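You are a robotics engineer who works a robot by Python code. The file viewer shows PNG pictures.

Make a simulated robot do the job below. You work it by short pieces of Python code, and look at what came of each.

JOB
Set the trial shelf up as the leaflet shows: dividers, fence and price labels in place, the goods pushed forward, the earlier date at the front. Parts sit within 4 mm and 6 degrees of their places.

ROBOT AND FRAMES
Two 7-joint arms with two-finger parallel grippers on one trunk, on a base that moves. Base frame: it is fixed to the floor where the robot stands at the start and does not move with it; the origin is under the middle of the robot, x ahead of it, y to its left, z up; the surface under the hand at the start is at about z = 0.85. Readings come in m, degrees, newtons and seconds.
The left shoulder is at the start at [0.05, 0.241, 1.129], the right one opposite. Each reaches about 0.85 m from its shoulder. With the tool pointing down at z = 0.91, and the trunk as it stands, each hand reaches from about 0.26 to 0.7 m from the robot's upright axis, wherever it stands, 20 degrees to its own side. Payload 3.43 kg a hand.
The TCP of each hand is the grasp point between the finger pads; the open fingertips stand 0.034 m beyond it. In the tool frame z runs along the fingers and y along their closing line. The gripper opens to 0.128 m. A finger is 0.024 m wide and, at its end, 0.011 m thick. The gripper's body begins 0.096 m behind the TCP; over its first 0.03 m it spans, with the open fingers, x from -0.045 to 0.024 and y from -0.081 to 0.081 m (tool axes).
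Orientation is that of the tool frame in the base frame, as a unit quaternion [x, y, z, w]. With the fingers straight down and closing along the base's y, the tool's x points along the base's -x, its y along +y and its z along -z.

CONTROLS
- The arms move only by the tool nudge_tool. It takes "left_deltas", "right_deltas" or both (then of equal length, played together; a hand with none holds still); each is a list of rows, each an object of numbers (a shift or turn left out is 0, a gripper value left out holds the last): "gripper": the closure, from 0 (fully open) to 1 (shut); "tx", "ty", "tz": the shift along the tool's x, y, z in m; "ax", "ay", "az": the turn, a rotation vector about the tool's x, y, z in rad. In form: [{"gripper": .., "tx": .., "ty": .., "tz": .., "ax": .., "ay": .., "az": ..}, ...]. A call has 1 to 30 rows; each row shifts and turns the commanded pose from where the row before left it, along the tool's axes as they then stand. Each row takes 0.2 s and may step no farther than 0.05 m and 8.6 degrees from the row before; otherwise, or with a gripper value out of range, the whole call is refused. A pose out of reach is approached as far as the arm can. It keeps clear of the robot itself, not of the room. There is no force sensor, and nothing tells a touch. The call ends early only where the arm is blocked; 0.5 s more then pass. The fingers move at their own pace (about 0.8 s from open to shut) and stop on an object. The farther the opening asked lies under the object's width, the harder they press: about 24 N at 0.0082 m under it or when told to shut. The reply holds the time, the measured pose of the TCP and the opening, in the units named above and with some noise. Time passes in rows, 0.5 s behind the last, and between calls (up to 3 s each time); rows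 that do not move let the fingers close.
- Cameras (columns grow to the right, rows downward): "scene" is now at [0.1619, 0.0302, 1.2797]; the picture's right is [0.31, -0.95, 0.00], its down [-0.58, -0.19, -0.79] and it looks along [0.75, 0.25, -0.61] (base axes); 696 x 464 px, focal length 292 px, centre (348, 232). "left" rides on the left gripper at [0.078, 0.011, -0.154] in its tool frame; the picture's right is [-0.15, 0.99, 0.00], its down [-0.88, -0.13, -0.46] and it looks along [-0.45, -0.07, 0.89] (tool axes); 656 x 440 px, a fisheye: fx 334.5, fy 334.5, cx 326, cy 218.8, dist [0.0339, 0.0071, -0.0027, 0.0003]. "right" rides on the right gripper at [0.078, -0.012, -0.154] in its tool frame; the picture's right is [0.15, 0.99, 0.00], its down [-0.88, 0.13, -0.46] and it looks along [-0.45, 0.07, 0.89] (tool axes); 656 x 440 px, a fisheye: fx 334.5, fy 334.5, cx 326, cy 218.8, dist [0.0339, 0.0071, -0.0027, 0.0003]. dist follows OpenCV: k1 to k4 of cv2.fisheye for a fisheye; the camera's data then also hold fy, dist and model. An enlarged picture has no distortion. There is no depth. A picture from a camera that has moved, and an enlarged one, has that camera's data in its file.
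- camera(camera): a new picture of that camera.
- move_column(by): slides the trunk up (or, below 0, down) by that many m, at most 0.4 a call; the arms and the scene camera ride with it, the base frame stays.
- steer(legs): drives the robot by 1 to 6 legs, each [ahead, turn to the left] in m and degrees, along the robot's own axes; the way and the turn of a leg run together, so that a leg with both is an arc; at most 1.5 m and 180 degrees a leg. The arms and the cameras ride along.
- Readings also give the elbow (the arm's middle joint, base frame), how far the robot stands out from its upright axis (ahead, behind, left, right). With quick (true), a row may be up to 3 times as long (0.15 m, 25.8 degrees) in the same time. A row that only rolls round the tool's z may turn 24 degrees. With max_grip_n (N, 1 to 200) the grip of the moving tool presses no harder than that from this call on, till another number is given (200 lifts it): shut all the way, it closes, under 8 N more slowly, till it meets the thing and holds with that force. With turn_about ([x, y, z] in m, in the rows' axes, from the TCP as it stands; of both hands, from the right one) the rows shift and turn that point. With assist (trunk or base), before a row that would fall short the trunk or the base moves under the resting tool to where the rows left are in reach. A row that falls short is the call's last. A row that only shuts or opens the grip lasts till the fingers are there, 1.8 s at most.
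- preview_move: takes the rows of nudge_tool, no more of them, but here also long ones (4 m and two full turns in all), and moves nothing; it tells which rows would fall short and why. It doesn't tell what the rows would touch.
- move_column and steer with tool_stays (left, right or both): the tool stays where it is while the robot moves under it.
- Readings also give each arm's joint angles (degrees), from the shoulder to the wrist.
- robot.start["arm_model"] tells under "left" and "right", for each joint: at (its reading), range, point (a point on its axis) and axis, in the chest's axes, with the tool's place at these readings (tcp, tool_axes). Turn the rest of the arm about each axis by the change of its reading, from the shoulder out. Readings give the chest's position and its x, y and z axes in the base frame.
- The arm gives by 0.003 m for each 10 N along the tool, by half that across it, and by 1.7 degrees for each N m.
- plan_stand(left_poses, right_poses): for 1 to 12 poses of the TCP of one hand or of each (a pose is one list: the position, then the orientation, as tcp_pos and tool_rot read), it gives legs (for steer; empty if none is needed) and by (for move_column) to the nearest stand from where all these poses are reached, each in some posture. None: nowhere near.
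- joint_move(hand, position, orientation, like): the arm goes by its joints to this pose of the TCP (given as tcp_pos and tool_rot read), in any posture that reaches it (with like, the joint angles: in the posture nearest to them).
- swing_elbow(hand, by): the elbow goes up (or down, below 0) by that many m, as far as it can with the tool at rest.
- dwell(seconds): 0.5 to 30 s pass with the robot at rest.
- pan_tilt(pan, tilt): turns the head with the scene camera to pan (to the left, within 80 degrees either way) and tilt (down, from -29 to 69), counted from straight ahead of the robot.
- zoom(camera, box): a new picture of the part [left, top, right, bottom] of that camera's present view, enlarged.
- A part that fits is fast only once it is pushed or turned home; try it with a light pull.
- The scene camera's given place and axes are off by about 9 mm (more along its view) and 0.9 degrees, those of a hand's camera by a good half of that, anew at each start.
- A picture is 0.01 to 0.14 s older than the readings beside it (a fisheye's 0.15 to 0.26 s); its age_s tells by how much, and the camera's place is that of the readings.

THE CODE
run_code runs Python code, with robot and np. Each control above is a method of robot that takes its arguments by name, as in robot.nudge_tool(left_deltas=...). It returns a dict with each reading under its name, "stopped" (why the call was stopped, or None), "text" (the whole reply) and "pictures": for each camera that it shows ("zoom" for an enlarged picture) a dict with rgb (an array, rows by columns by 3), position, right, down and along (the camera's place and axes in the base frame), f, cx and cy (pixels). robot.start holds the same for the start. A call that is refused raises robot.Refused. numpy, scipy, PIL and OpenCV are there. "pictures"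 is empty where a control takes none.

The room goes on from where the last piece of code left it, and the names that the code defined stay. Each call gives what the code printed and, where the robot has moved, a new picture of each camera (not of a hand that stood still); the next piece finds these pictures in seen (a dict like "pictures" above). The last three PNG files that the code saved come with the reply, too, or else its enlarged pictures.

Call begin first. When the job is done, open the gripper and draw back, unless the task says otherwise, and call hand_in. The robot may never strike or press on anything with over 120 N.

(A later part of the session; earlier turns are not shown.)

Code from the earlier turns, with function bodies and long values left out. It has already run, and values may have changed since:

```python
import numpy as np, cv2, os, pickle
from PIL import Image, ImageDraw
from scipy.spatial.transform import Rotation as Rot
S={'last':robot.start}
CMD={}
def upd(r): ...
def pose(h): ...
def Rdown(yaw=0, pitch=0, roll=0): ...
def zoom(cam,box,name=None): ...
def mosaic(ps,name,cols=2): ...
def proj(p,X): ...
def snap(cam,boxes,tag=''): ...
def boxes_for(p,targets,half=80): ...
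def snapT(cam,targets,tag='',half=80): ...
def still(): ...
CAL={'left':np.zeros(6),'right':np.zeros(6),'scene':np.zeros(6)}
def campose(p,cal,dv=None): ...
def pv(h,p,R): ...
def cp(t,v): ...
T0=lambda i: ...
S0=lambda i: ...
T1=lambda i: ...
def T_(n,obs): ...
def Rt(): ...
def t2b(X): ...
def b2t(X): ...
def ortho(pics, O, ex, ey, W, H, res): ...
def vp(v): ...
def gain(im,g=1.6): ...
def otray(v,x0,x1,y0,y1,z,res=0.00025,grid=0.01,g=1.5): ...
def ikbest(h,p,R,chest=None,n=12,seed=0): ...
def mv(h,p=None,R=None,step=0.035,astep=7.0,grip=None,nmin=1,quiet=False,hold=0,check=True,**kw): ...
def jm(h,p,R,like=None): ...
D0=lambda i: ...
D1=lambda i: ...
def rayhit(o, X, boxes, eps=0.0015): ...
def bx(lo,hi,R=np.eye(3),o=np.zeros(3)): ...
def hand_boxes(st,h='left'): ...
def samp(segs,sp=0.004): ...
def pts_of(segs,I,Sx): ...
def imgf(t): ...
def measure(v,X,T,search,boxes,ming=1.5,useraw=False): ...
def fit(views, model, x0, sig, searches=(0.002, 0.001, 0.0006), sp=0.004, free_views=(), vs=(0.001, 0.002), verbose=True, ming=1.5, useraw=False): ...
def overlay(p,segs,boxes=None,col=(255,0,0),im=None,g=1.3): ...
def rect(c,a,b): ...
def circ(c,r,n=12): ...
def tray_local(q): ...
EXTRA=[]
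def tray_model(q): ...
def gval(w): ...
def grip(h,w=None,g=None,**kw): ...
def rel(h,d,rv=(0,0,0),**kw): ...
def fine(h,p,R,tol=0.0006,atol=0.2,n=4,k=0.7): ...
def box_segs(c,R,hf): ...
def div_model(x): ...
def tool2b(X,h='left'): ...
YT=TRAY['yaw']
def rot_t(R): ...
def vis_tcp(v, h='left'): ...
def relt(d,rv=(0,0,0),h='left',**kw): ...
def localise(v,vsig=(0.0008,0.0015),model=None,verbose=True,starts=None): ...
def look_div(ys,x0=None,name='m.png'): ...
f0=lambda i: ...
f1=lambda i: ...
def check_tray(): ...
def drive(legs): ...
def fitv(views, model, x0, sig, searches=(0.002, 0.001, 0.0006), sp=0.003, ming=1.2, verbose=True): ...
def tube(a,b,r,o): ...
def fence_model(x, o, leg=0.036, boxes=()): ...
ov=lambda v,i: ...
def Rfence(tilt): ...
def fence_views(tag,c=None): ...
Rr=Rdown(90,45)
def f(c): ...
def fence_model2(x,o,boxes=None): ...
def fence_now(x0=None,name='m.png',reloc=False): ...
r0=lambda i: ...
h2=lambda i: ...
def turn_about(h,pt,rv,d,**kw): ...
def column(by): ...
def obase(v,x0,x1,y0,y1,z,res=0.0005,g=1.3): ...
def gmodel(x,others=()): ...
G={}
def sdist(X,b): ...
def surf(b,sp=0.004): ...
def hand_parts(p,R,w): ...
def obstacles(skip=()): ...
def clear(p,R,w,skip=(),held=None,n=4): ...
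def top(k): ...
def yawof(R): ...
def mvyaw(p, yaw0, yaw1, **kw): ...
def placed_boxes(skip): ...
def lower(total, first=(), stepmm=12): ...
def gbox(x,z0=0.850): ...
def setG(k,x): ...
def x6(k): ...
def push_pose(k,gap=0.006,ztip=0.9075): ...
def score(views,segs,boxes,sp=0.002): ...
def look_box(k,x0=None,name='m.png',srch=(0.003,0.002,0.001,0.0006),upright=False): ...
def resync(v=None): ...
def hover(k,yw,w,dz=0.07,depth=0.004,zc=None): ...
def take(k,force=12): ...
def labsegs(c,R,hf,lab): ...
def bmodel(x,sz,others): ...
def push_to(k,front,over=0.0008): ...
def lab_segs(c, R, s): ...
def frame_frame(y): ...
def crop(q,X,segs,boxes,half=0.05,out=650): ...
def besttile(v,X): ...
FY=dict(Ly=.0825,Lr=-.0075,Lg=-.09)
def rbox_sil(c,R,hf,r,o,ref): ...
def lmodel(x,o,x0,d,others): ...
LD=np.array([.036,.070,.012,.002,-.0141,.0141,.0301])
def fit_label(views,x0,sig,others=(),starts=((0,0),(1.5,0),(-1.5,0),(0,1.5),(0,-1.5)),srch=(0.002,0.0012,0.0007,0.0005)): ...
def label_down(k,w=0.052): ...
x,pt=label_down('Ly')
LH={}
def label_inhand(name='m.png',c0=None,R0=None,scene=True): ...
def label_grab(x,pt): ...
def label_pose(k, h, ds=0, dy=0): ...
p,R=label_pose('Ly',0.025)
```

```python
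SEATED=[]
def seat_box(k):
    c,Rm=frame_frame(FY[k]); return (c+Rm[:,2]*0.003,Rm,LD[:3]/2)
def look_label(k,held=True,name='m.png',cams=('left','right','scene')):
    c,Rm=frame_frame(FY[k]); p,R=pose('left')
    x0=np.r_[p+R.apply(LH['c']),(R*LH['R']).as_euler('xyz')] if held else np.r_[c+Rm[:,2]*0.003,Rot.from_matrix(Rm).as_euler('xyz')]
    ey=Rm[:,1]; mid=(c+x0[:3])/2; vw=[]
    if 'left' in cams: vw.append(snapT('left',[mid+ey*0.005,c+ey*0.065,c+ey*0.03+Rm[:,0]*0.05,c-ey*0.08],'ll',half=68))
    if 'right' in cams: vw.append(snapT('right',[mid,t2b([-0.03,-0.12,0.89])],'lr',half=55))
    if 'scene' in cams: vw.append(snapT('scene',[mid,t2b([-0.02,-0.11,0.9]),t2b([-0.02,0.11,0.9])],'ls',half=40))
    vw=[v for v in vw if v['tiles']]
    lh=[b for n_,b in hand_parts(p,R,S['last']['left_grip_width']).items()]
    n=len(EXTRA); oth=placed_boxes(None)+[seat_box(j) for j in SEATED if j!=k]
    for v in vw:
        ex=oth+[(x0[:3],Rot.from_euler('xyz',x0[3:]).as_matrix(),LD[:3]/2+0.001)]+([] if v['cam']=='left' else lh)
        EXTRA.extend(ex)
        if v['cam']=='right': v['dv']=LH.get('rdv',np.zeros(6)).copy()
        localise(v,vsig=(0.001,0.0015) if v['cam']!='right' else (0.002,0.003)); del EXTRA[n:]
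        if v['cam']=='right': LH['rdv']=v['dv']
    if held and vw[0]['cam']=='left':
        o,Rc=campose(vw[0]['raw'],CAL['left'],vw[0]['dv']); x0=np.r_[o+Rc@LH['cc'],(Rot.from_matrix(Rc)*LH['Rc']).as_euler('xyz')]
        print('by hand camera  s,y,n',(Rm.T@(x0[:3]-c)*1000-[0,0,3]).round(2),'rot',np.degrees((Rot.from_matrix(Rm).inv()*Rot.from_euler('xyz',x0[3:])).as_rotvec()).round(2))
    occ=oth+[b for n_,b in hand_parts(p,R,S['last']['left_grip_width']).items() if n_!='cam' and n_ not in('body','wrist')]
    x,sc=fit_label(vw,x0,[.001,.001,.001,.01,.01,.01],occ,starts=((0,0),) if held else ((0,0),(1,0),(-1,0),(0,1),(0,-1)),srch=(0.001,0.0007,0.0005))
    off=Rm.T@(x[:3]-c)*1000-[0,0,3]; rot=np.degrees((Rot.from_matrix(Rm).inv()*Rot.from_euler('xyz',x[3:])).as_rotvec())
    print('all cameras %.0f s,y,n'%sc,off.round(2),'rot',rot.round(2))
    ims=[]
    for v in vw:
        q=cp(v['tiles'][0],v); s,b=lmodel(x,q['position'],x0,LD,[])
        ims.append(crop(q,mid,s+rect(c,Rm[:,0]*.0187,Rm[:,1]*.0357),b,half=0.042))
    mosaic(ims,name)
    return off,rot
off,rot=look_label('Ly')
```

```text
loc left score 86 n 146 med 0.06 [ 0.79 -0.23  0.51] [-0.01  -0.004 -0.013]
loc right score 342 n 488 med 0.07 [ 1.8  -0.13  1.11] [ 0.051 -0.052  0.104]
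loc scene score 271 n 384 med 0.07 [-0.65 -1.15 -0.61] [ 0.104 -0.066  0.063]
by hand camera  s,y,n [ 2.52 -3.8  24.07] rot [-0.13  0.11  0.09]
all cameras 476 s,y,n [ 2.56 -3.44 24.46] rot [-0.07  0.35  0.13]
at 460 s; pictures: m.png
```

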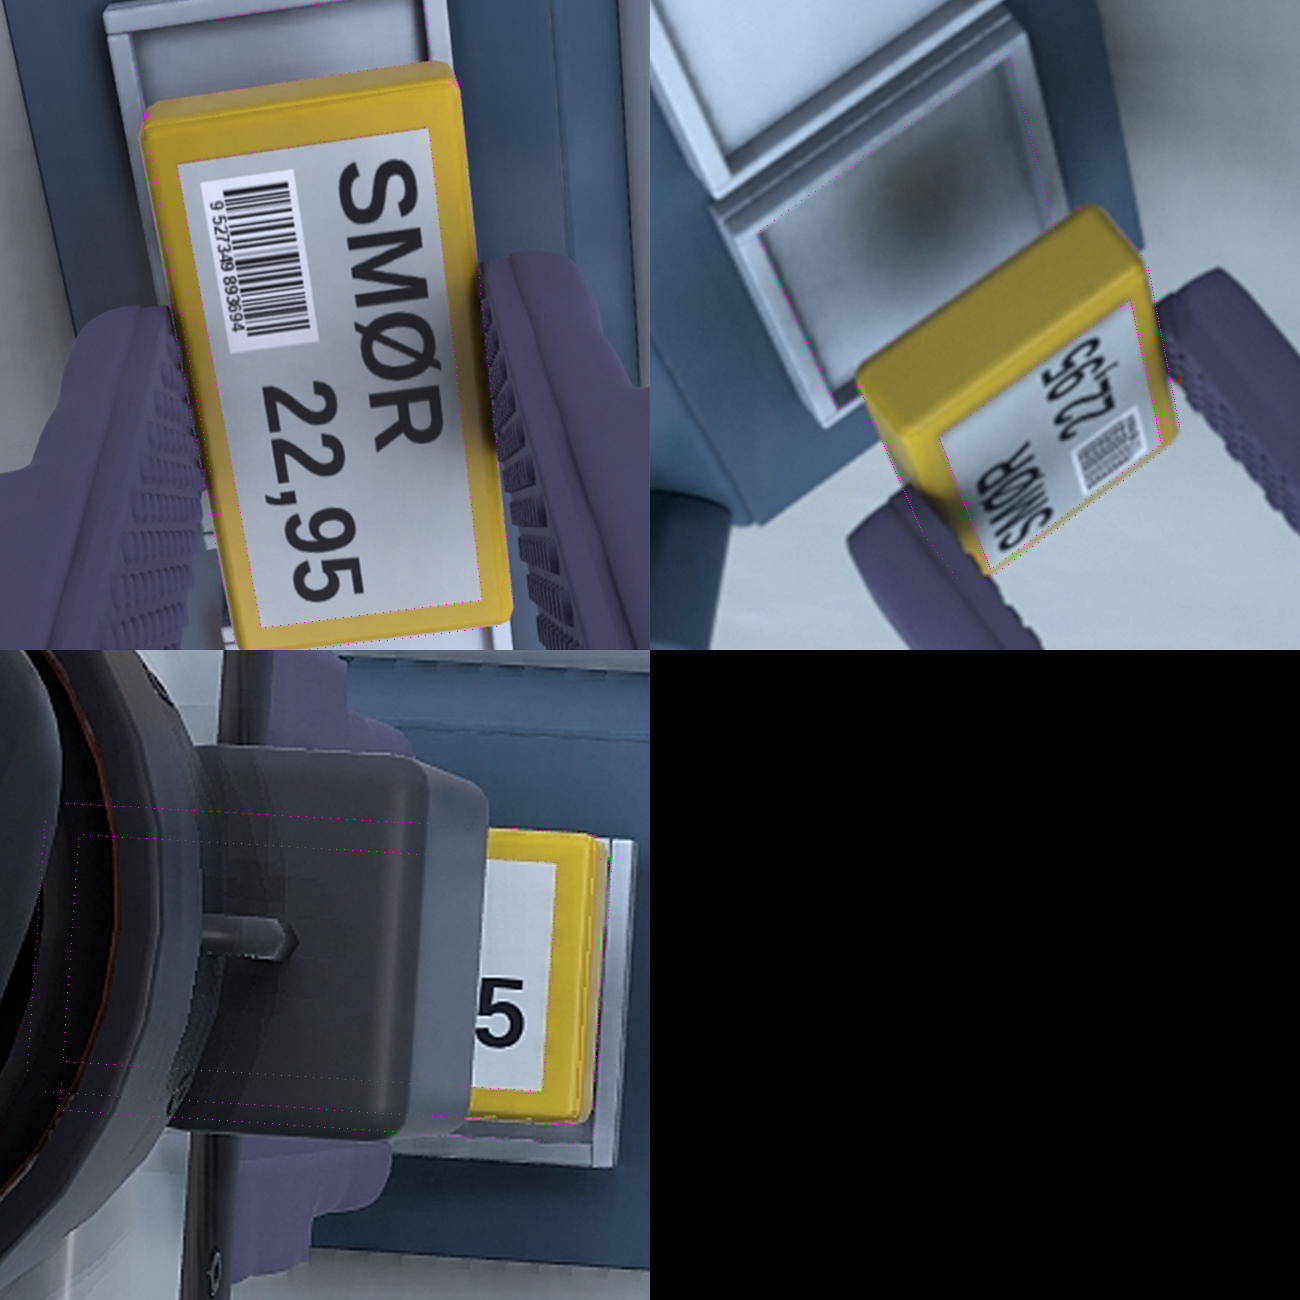

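```python
def relf(d,rv=(0,0,0),**kw):
    Rm=frame_frame(0)[1]; p,R=pose('left')
    return turn_about('left',p+R.apply(LH['c']),Rm@np.radians(rv),Rm@np.array(d,float)/1000,check=False,**kw)
relf([-2.5,3.6,-18.3],rv=(0.1,-0.15,-0.1),step=0.005,hold=3); still()
off,rot=look_label('Ly')
```

```text
left at [0.3364 0.3477 0.911 ] err mm [ 2.6 -2.2  0.4] deg [-0.19 -0.24 -0.05] w 0.0351 q [107.6, 36.0, -119.7, 126.4, 42.7, -73.5, 17.5]
loc left score 65 n 126 med 0.12 [ 0.81 -0.72  0.02] [-0.039 -0.017  0.046]
loc right score 333 n 444 med 0.05 [1.51 0.46 1.21] [ 0.015 -0.019  0.03 ]
loc scene score 279 n 398 med 0.07 [-0.63 -1.2  -0.72] [ 0.106 -0.072  0.067]
by hand camera  s,y,n [ 0.98 -0.89  4.55] rot [ 0.03 -0.4   0.1 ]
all cameras 458 s,y,n [ 0.97 -0.44  5.06] rot [-0.03  0.02  0.12]
at 462 s; pictures: scene, left, m.png
```

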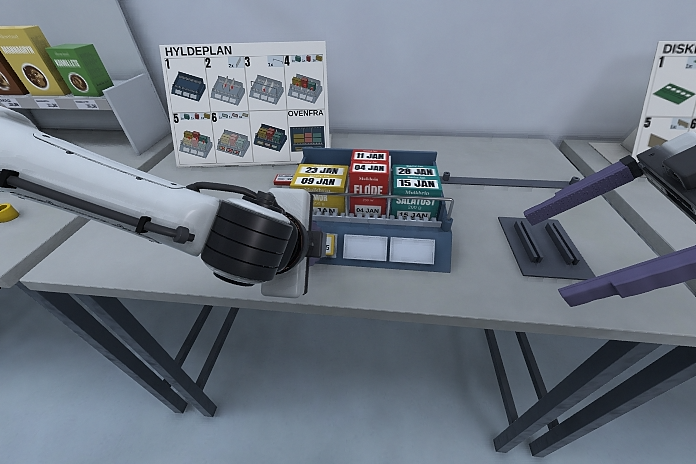

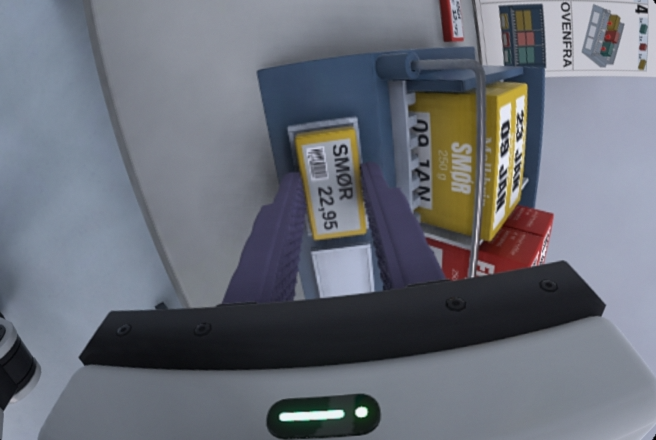

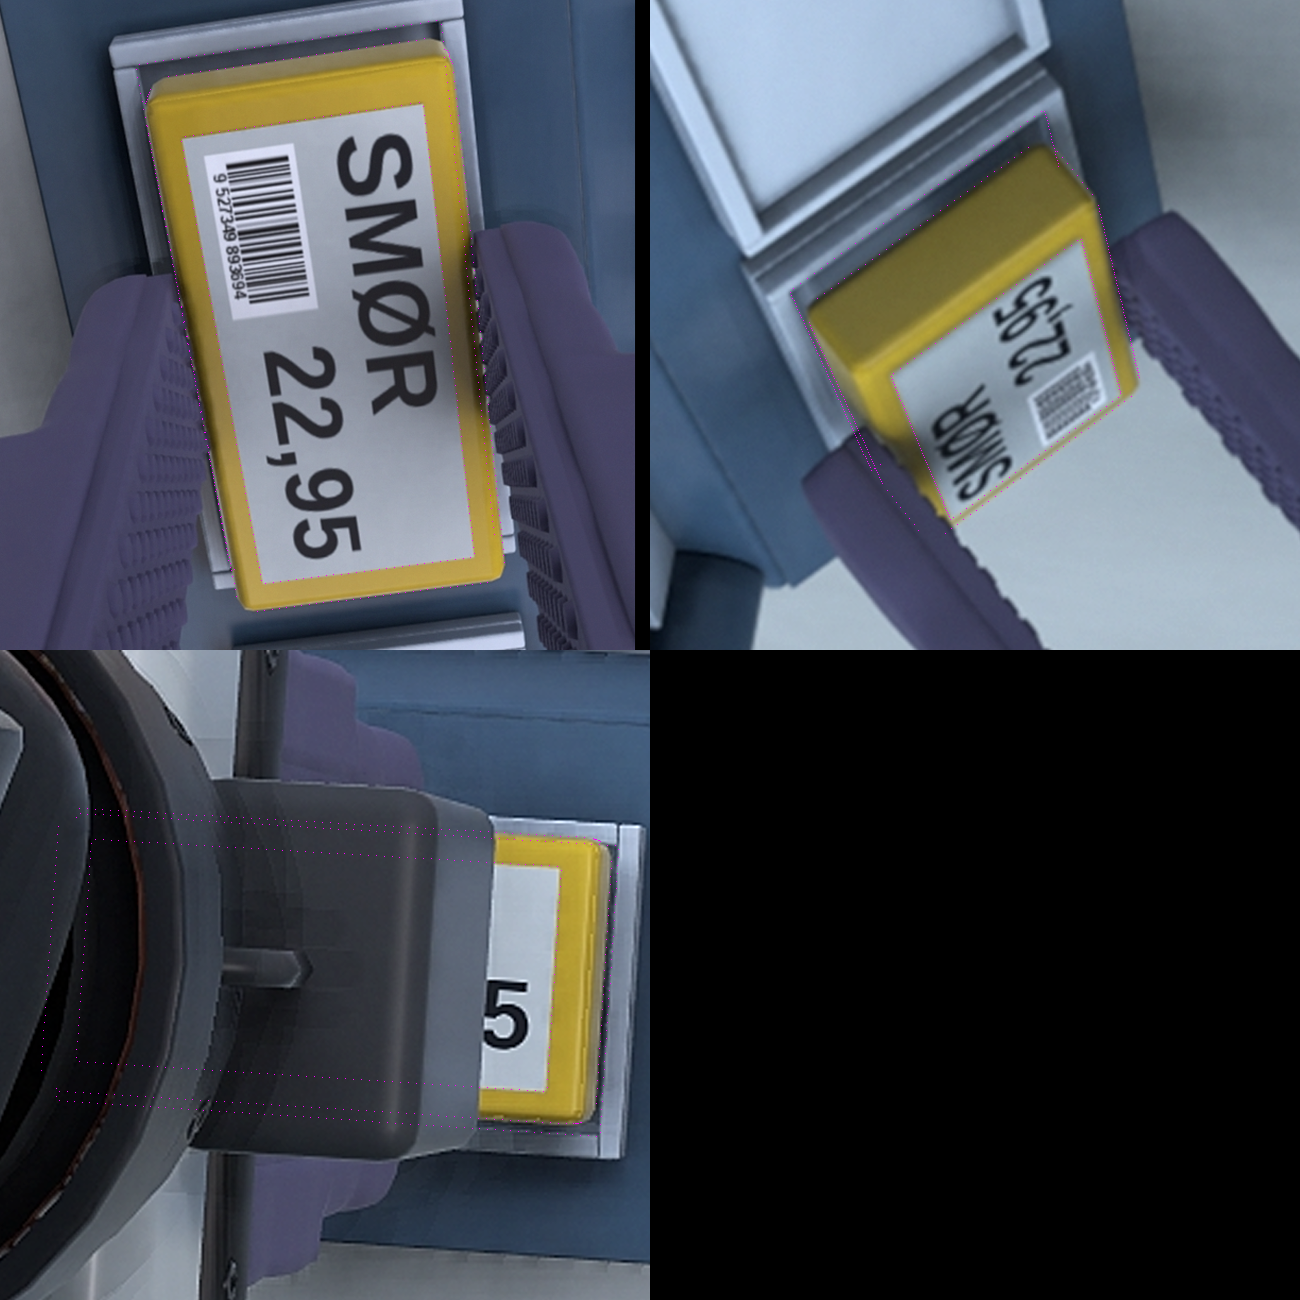

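```python
relf([-1.0,0.5,-0.5],rv=(0,0,-0.1),hold=1,quiet=True)
relf([-0.1,0,-3.0],step=0.001,hold=3); still()
off,rot=look_label('Ly')
```

```text
left at [0.3389 0.3484 0.9088] err mm [ 3.4 -2.1  1.5] deg [-0.26 -0.25  0.02] w 0.0351 q [107.1, 35.9, -119.9, 126.0, 42.1, -73.2, 17.6]
loc left score 65 n 90 med 0.07 [1.16 0.48 1.  ] [0.06  0.006 0.096]
loc right score 329 n 430 med 0.05 [1.59 0.48 1.06] [ 0.028 -0.046  0.044]
loc scene score 279 n 398 med 0.07 [-0.64 -1.21 -0.72] [ 0.107 -0.073  0.068]
by hand camera  s,y,n [-0.02  2.23  1.1 ] rot [ 0.09 -0.38  0.07]
all cameras 422 s,y,n [-0.07  2.52  1.3 ] rot [0.14 0.03 0.11]
at 465 s; pictures: scene, left, m.png
```

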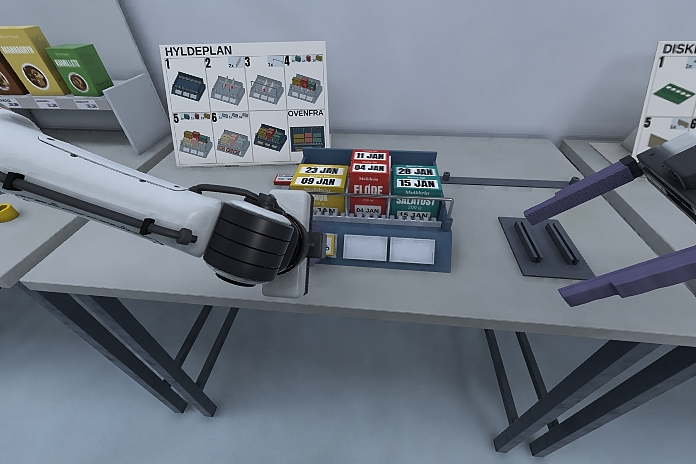

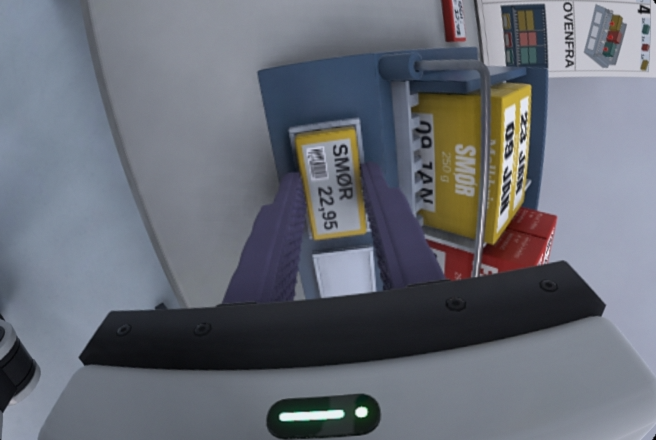

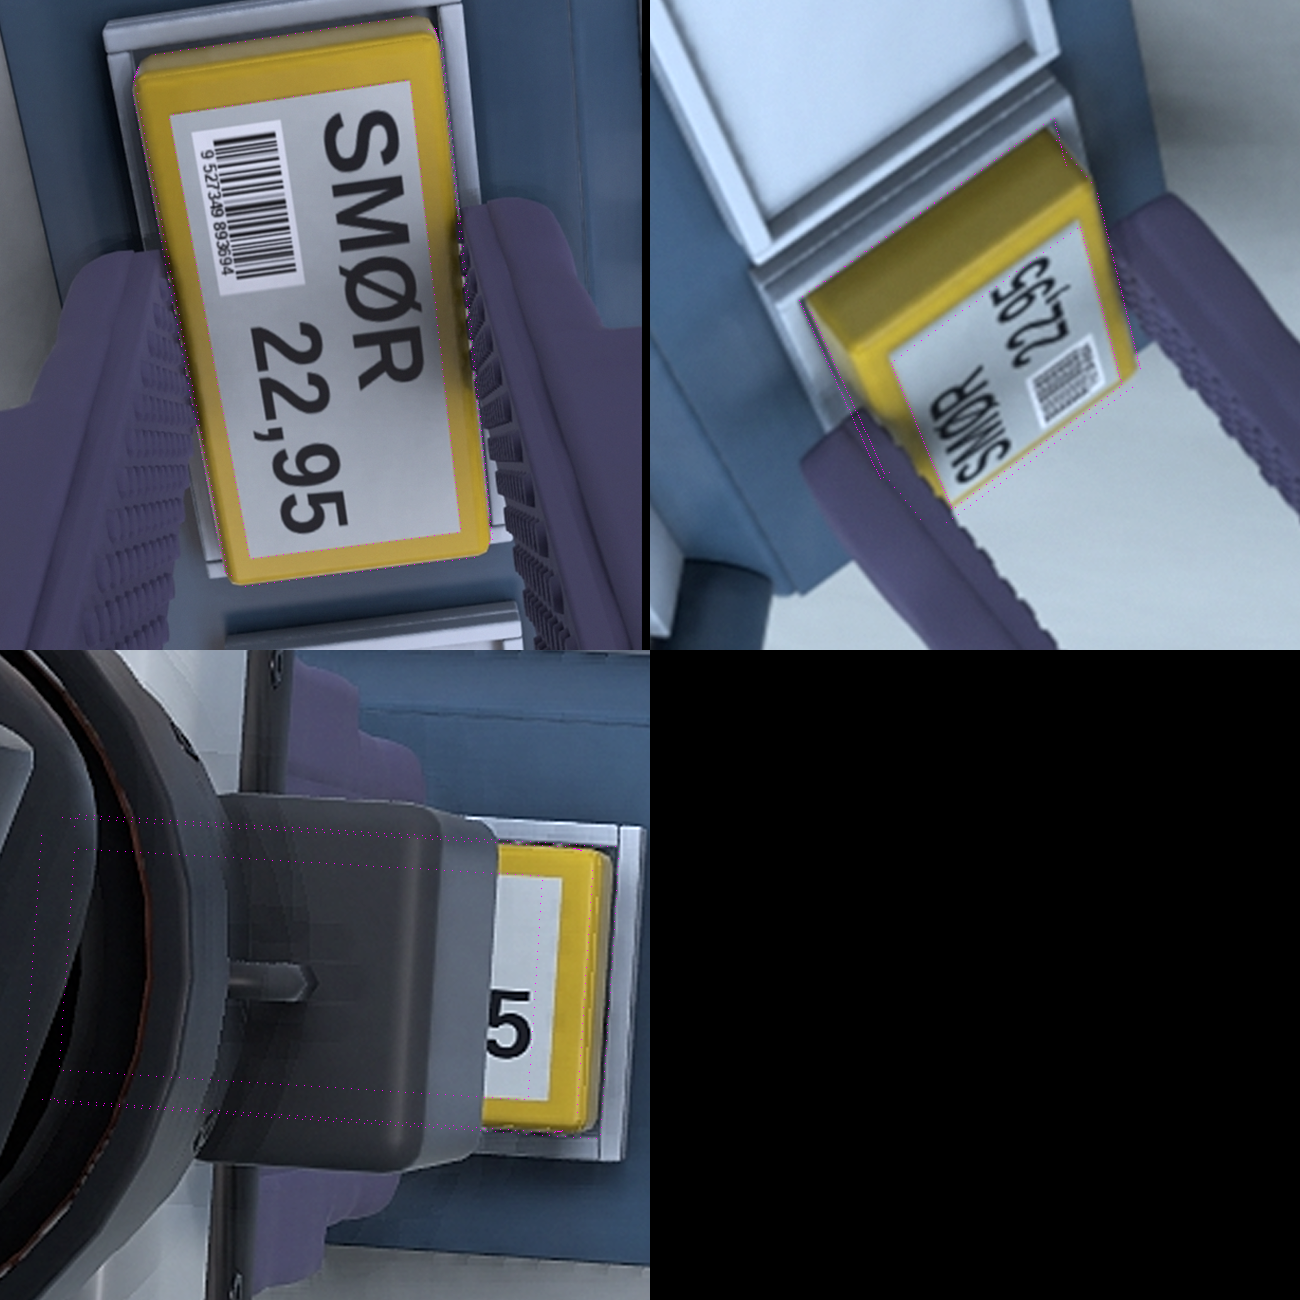

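```python
def lagf():
    return frame_frame(0)[1].T@(pose('left')[0]-CMD['left'][0])*1000
l0=lagf()
for i in range(3):
    relf([0,0,-1.6],step=0.001,quiet=True); print('lag',(lagf()-l0).round(1))
still()
off,rot=look_label('Ly',held=False,cams=('right','scene'))
```

```text
lag [0.1 0.2 1.1]
lag [0.  0.3 2.8]
lag [0.  0.3 4.4]
loc right score 328 n 430 med 0.05 [ 1.37 -0.17  0.06] [-0.001  0.134 -0.108]
loc scene score 285 n 409 med 0.07 [-0.67 -1.12 -0.73] [ 0.102 -0.073  0.062]
all cameras 266 s,y,n [-0.04  0.13  0.77] rot [-0.16  0.03  0.15]
at 467 s; pictures: scene, m.png
```

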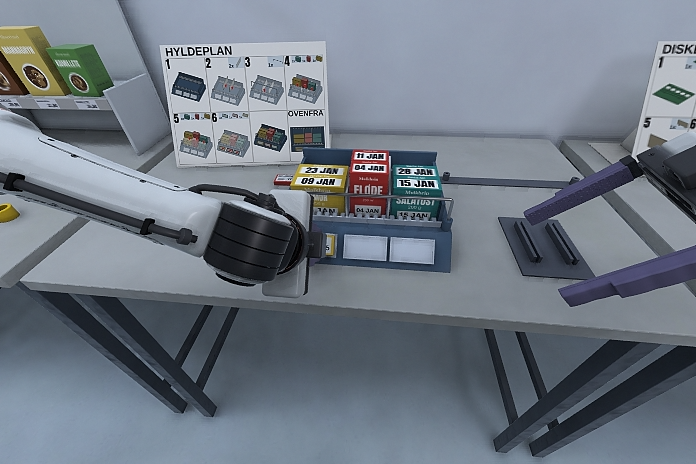

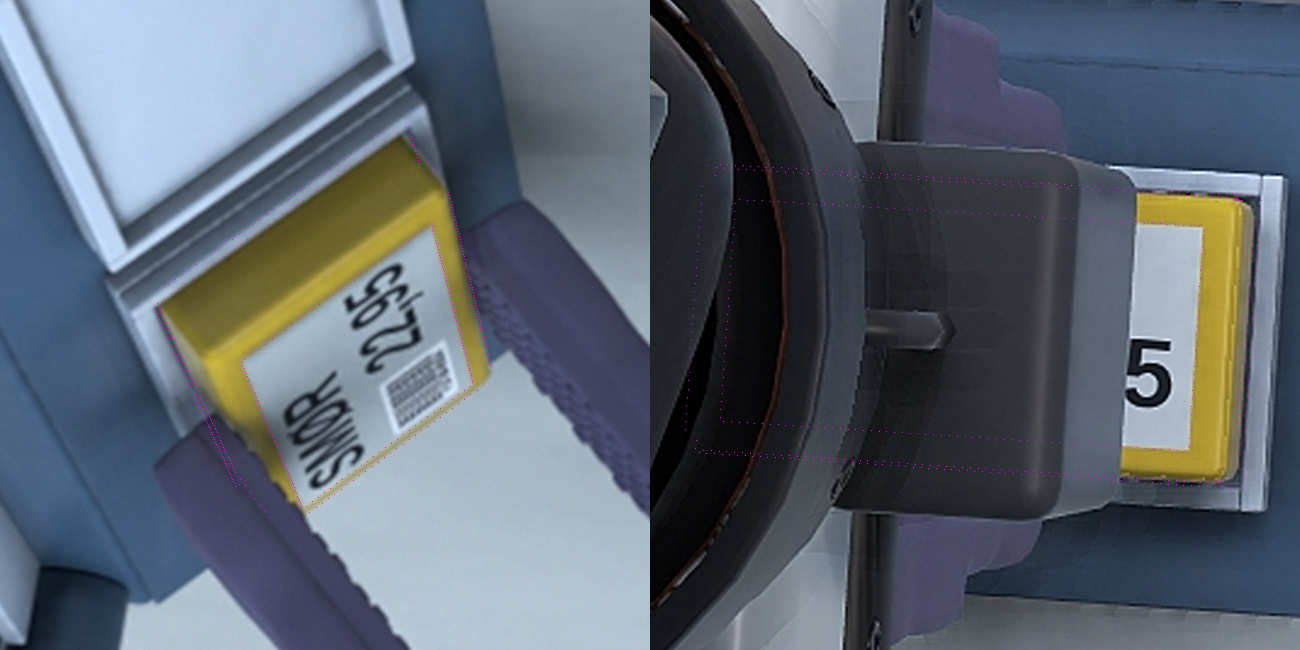

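```python
for d in (3.4,1.2,1.2,1.0):
    relf([0,0,d],step=0.001,quiet=True,hold=1); print('lag',(lagf()-l0).round(1))
still()
off,rot=look_label('Ly',held=False,cams=('right','scene'))
```

```text
lag [0.  0.2 1. ]
lag [ 0.   0.2 -0.2]
lag [ 0.1  0.2 -1.4]
lag [-2.4 -0.5 -0.1]
loc right score 327 n 434 med 0.05 [ 1.58  0.17 -0.09] [ 0.021  0.077 -0.117]
loc scene score 278 n 398 med 0.07 [-0.57 -1.11 -0.75] [ 0.1   -0.072  0.06 ]
all cameras 191 s,y,n [-1.64  0.32  0.34] rot [-0.23  1.39  0.54]
at 470 s; pictures: scene, m.png
```

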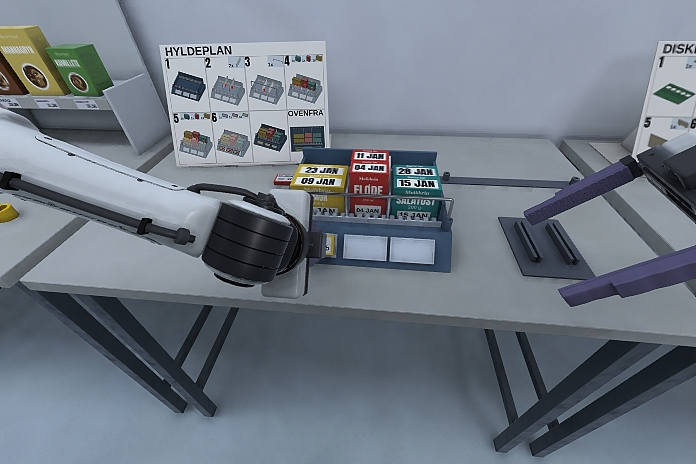

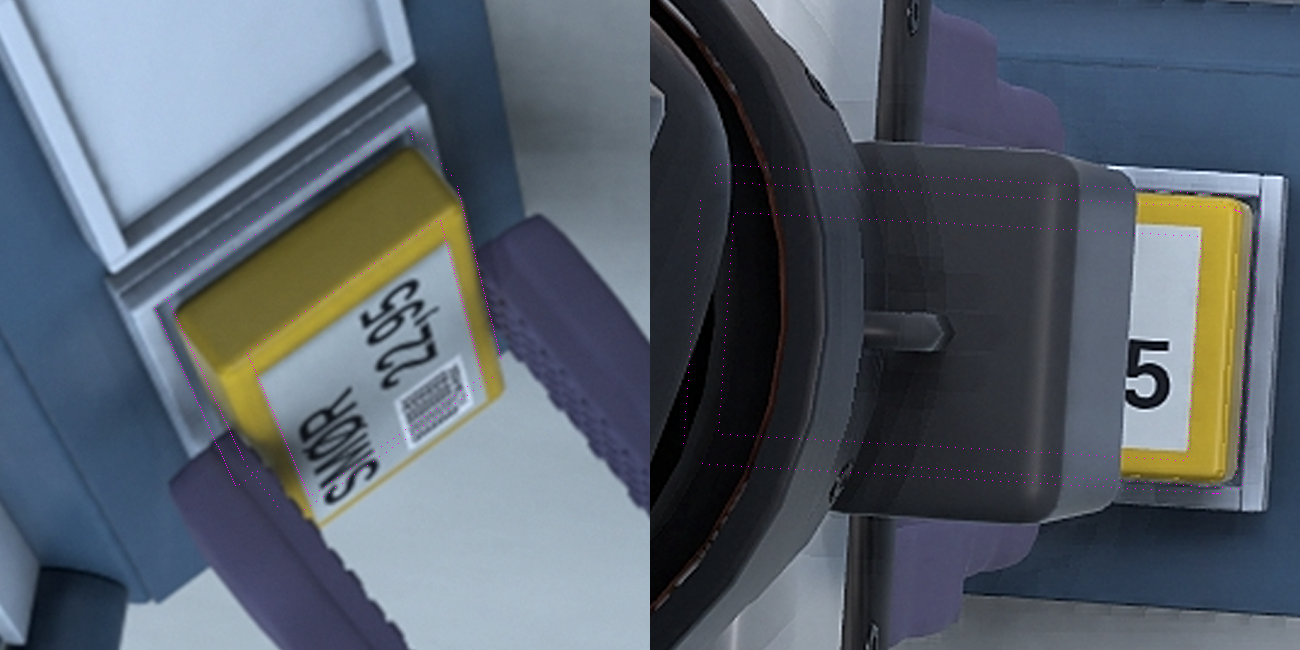

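```python
relf([0.4,0,-1.0],quiet=True)
for d in (-2,-1.5,-1.5):
    relf([0,0,d],step=0.001,quiet=True); print('lag',(lagf()-l0).round(1))
still()
off,rot=look_label('Ly',held=False,cams=('right','scene'),name='a.png')
if off[2]<1.3 and np.abs(off[:2]).max()<1:
    relf([0,0,2.5],step=0.001,quiet=True)
    grip('left',0.046)
    relf([0,0,45],step=0.01,hold=2); still()
    SEATED.append('Ly')
    off,rot=look_label('Ly',held=False)
```

```text
lag [-2.1 -0.6  0.5]
lag [-0.9 -0.7  1.3]
lag [-0.9 -0.7  2.7]
loc right score 328 n 432 med 0.05 [ 1.33 -0.15  0.27] [ 0.104  0.116 -0.012]
loc scene score 274 n 398 med 0.07 [-0.61 -1.12 -0.76] [ 0.096 -0.072  0.054]
all cameras 229 s,y,n [ 0.4  -0.08  0.32] rot [-0.25  0.07  0.16]
width 0.0462 None
left at [0.3091 0.3464 0.9389] err mm [ 4.  -2.1  0.5] deg [-0.48 -0.33 -0.07] w 0.0462 q [111.6, 37.3, -117.6, 132.8, 47.0, -77.6, 18.7]
loc left score 141 n 209 med 0.06 [ 1.95 -0.59  0.63] [-0.001 -0.008 -0.013]
loc right score 348 n 462 med 0.06 [ 0.38  1.33 -0.93] [ 0.113 -0.03  -0.073]
loc scene score 288 n 416 med 0.07 [-0.55 -1.15 -0.67] [ 0.104 -0.064  0.06 ]
all cameras 602 s,y,n [-0.6  -0.53  0.48] rot [-0.17 -0.15  0.01]
at 477 s; pictures: scene, left, a.png, m.png
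```

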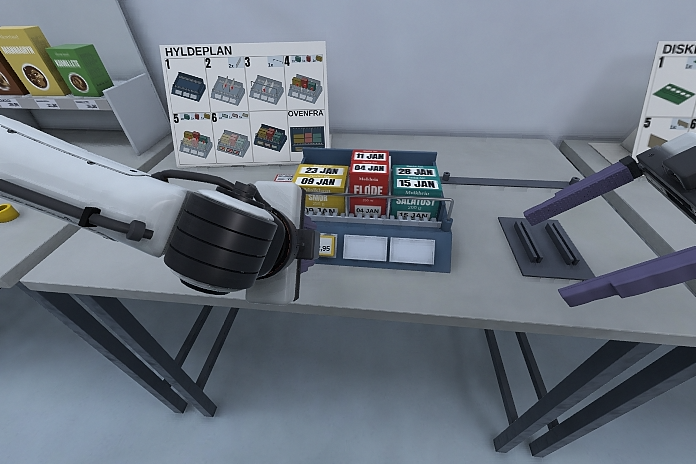

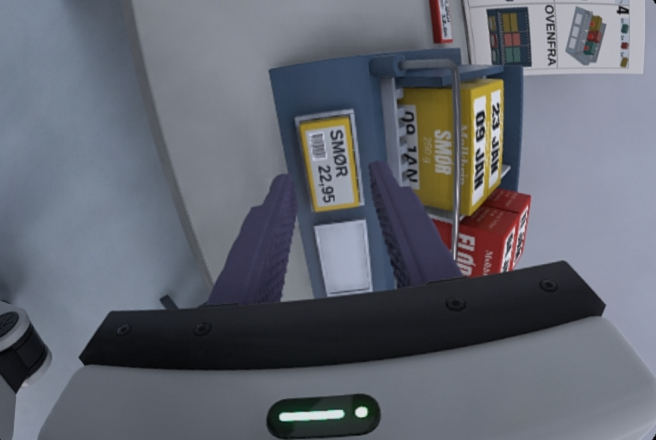

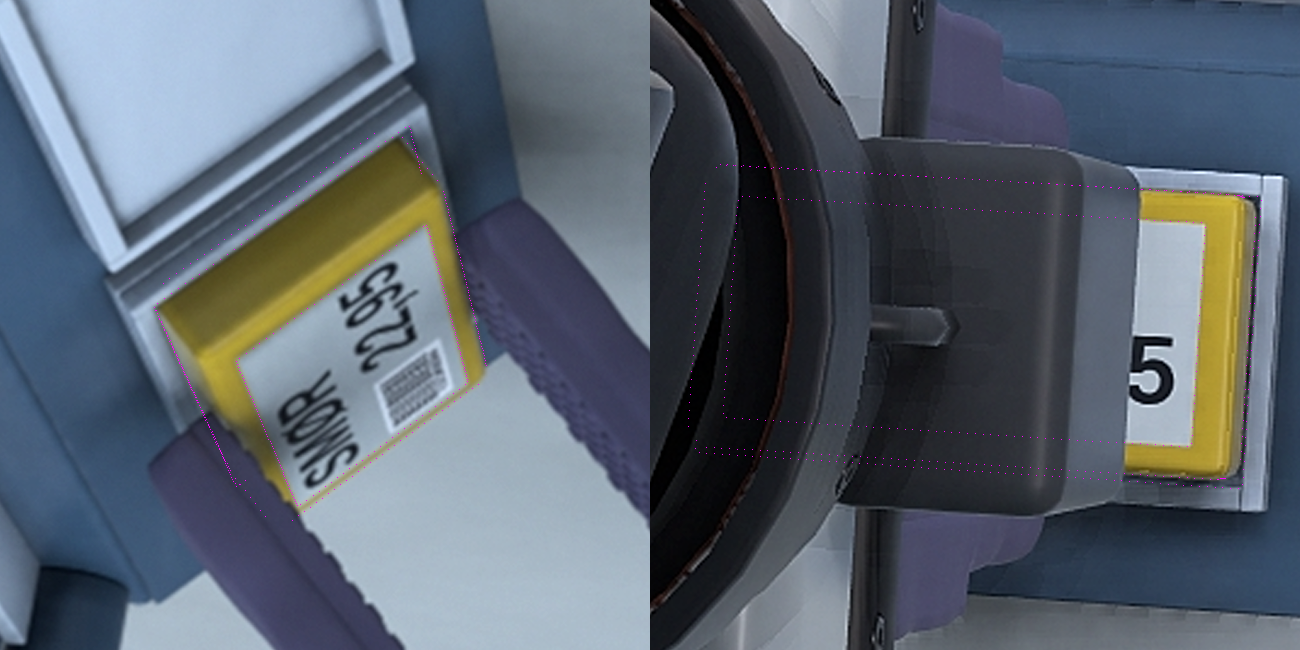

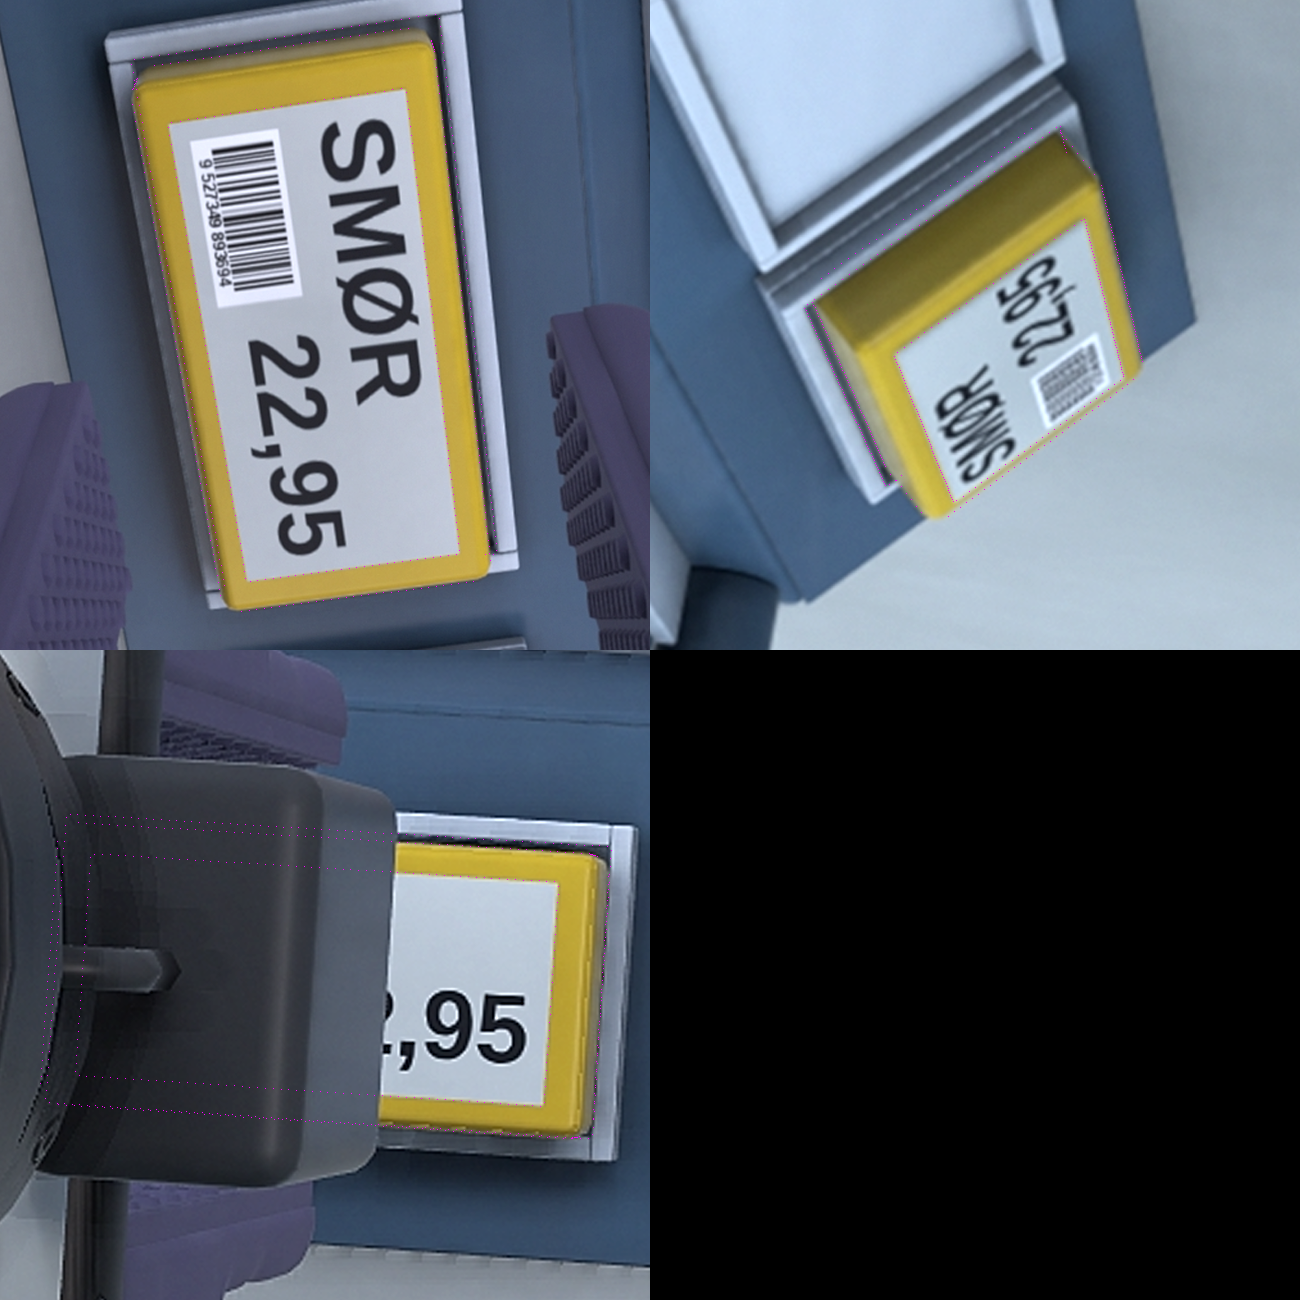

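```python
def rshot(k):
    c,Rm=frame_frame(FY[k]); v=snap('right',[],'t'); 
    if ('box',k) not in LH: LH['box',k]=boxes_for(v['raw'],[c+Rm[:,2]*0.005],55)[0]
    v['tiles'].append(zoom('right',LH['box',k])); v['dv']=LH['rdv'].copy(); return v
def ltrack(k,v0,v1):
    # shift of the label's face against the tray between two right-camera pictures, in mm along s and n
    c,Rm=frame_frame(FY[k]); q=cp(v0['tiles'][0],v0); g=[cv2.cvtColor(v['tiles'][0]['rgb'],cv2.COLOR_RGB2GRAY).astype(np.float32) for v in(v0,v1)]
    def sh(X,h):
        u,w=proj(q,X)[0].round().astype(int); T=g[0][w-h:w+h,u-h:u+h]; m=30
        r=cv2.matchTemplate(g[1][w-h-m:w+h+m,u-h-m:u+h+m],T,cv2.TM_CCOEFF_NORMED); j,i=np.unravel_index(r.argmax(),r.shape)
        i=np.clip(i,1,2*m-1);j=np.clip(j,1,2*m-1)
        f=lambda a,b,c_:0.5*(a-c_)/(a-2*b+c_); return np.array([i-m+f(*r[j,i-1:i+2]),j-m+f(*r[j-1:j+2,i])])
    X=c+Rm[:,2]*0.009; d=sh(X,28)-sh(c+Rm@np.array([0.021,-0.040,-0.002]),22)
    J=np.array([proj(q,X+Rm[:,a]*0.001)[0]-proj(q,X)[0] for a in(0,2)]).T
    return np.linalg.solve(J,d).round(2)
relf([-0.8,0,-35],step=0.008,quiet=True); relf([0,0,-10.2],step=0.003,hold=2); still()
va=rshot('Ly')
grip('left',g=1.0); still(); vb=rshot('Ly'); print('after grip',ltrack('Ly',va,vb)); l0=lagf()
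tot=0
for d in (0.7,0.7):
    relf([0,0,d],quiet=True,hold=2); tot+=d; still(); vc=rshot('Ly'); print('pull',tot,'label moved',ltrack('Ly',va,vc),'lag',(lagf()-l0).round(1))
mosaic([va['tiles'][0],vc['tiles'][0]],'m.png')
```

```text
left at [0.3378 0.3488 0.9053] err mm [ 1.4 -1.7 -0.5] deg [-0.42 -0.33 -0.22] w 0.0462 q [106.6, 36.1, -119.8, 125.9, 41.6, -73.3, 17.4]
width 0.0351 None
after grip [0.33 0.39]
pull 0.7 label moved [0.7  0.61] lag [ 0.2  0.2 -0.5]
pull 1.4 label moved [0.58 0.56] lag [ 0.2  0.2 -1.2]
at 485 s; pictures: scene, left, m.png
```

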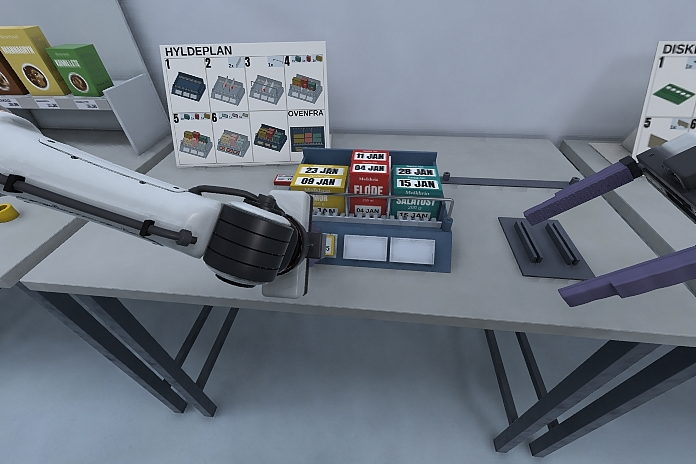

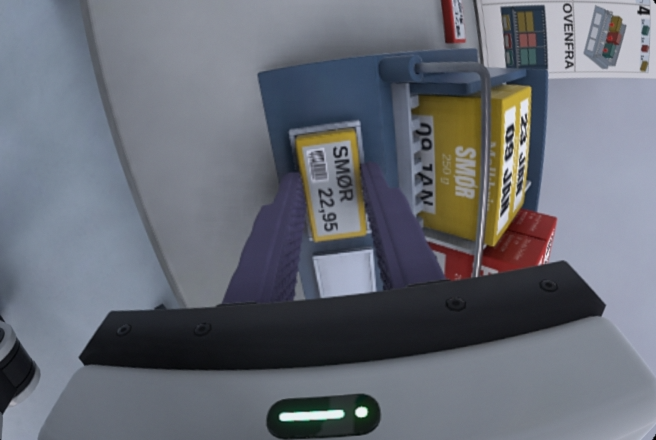

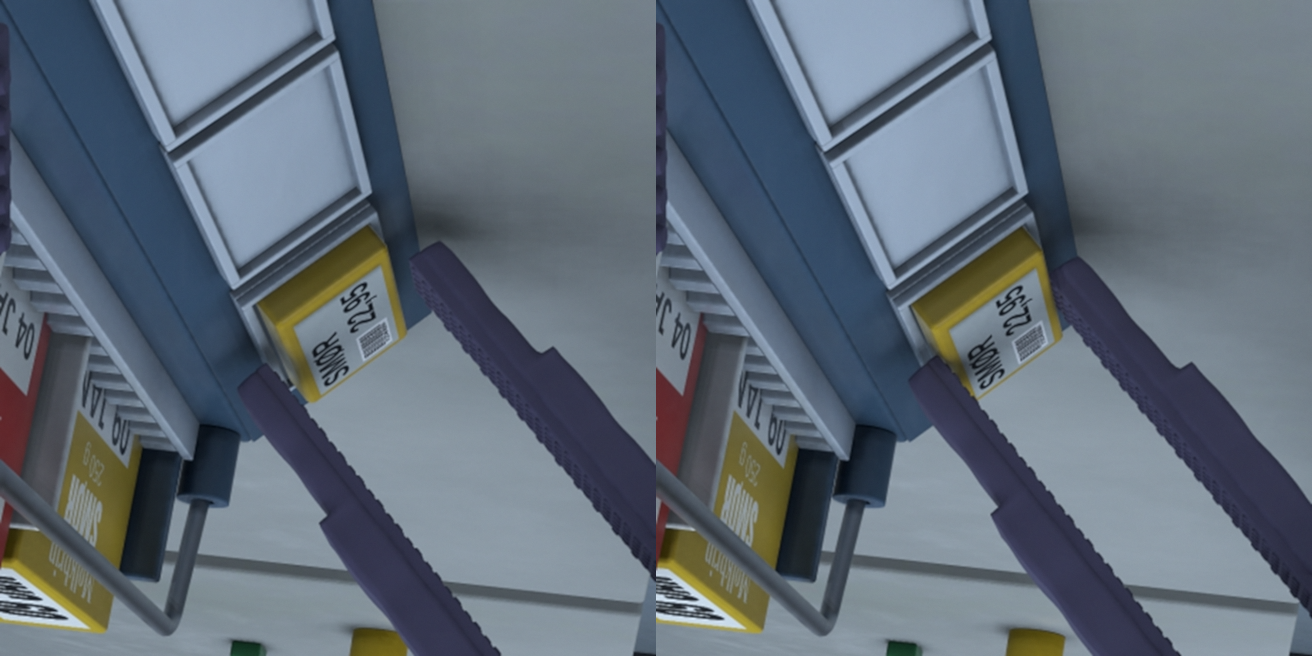

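```python
for d in (0.5,0.5,0.5,0.7,0.7,0.7):
    relf([0,0,d],quiet=True,hold=2); tot+=d; still(); vc=rshot('Ly'); m=ltrack('Ly',va,vc); print('cmd %.1f'%tot,'label moved',m,'lag',(lagf()-l0).round(1))
    if m[1]>3.2: break
for d in [-0.7]*8:
    relf([0,0,d],quiet=True,hold=2); tot+=d; still(); vc=rshot('Ly'); print('cmd %.1f'%tot,'label moved',ltrack('Ly',va,vc),'lag',(lagf()-l0).round(1))
mosaic([va['tiles'][0],vc['tiles'][0]],'m.png')
```

```text
cmd 1.9 label moved [0.56 0.56] lag [ 0.2  0.2 -1.7]
cmd 2.4 label moved [0.68 0.58] lag [ 0.2  0.2 -2.2]
cmd 2.9 label moved [0.67 0.59] lag [ 0.2  0.2 -2.7]
cmd 3.6 label moved [-0.06  3.88] lag [-0.3 -0.9  0.2]
cmd 2.9 label moved [0.21 3.12] lag [ 1.2 -0.8 -0.5]
cmd 2.2 label moved [-0.43  2.25] lag [ 0.5  0.1 -0.2]
cmd 1.5 label moved [0.22 1.72] lag [-0.2  0.1 -0.6]
cmd 0.8 label moved [-0.09  1.16] lag [-0.   1.3 -1.4]
cmd 0.1 label moved [0.   0.32] lag [ 0.2 -1.3 -0.2]
cmd -0.6 label moved [-0.02 -0.03] lag [ 0.2 -1.3  0.1]
cmd -1.3 label moved [-0.01 -0.04] lag [ 0.2 -1.3  0.8]
cmd -2.0 label moved [ 0.03 -0.07] lag [ 0.2 -1.3  1.5]
at 499 s; pictures: scene, m.png
```

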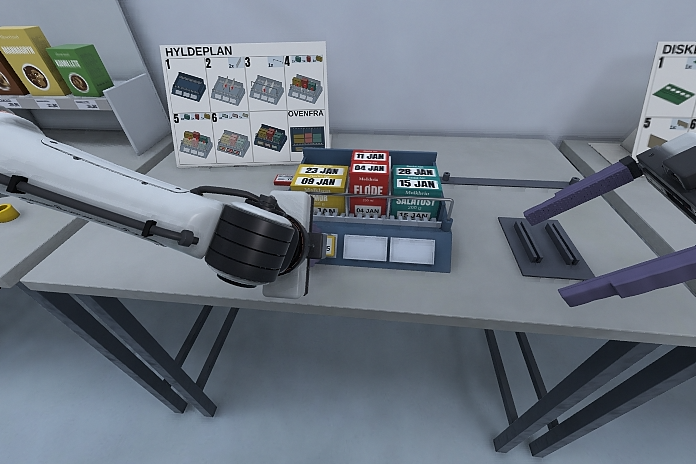

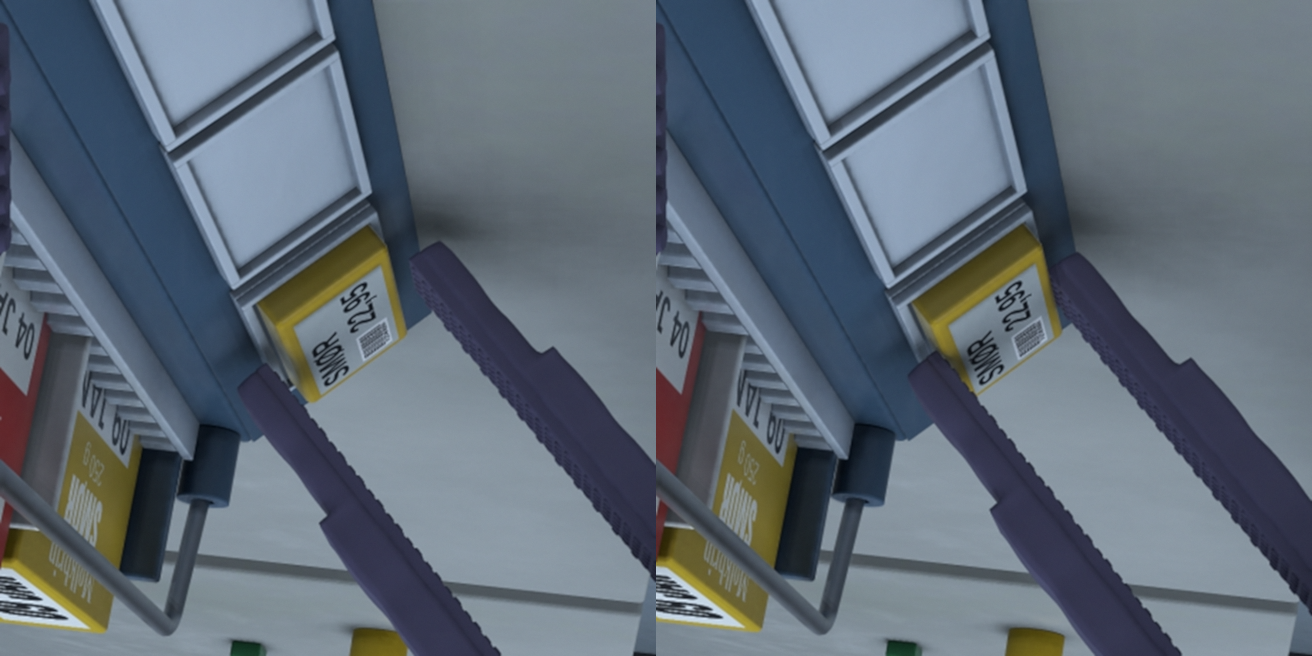

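```python
import inspect
print(tot,l0)
print(lagf())
```

```text
-2.0000000000000004 [ 1.1004 -2.0998 -0.4261]
[ 1.3239 -3.4353  1.0675]
at 499 s; pictures: none, as the robot has not moved
```

```python
def lagm(n=3):
    o=[]
    for i in range(n):
        upd(robot.dwell(seconds=0.5)); o.append(lagf())
    return np.mean(o,0)
for i in range(2):
    relf([0,0,-1.5],hold=2,quiet=True); tot-=1.5
    print(tot,(lagm()-l0).round(1), ltrack('Ly',va,rshot('Ly')))
```

```text
-3.5000000000000004 [ 0.1 -1.4  2.9] [-0.05 -0.05]
-5.0 [-0.6 -0.1  4.5] [-0.04 -0.04]
at 504 s; pictures: scene, 1471_zoom.png, 1477_zoom.png
```

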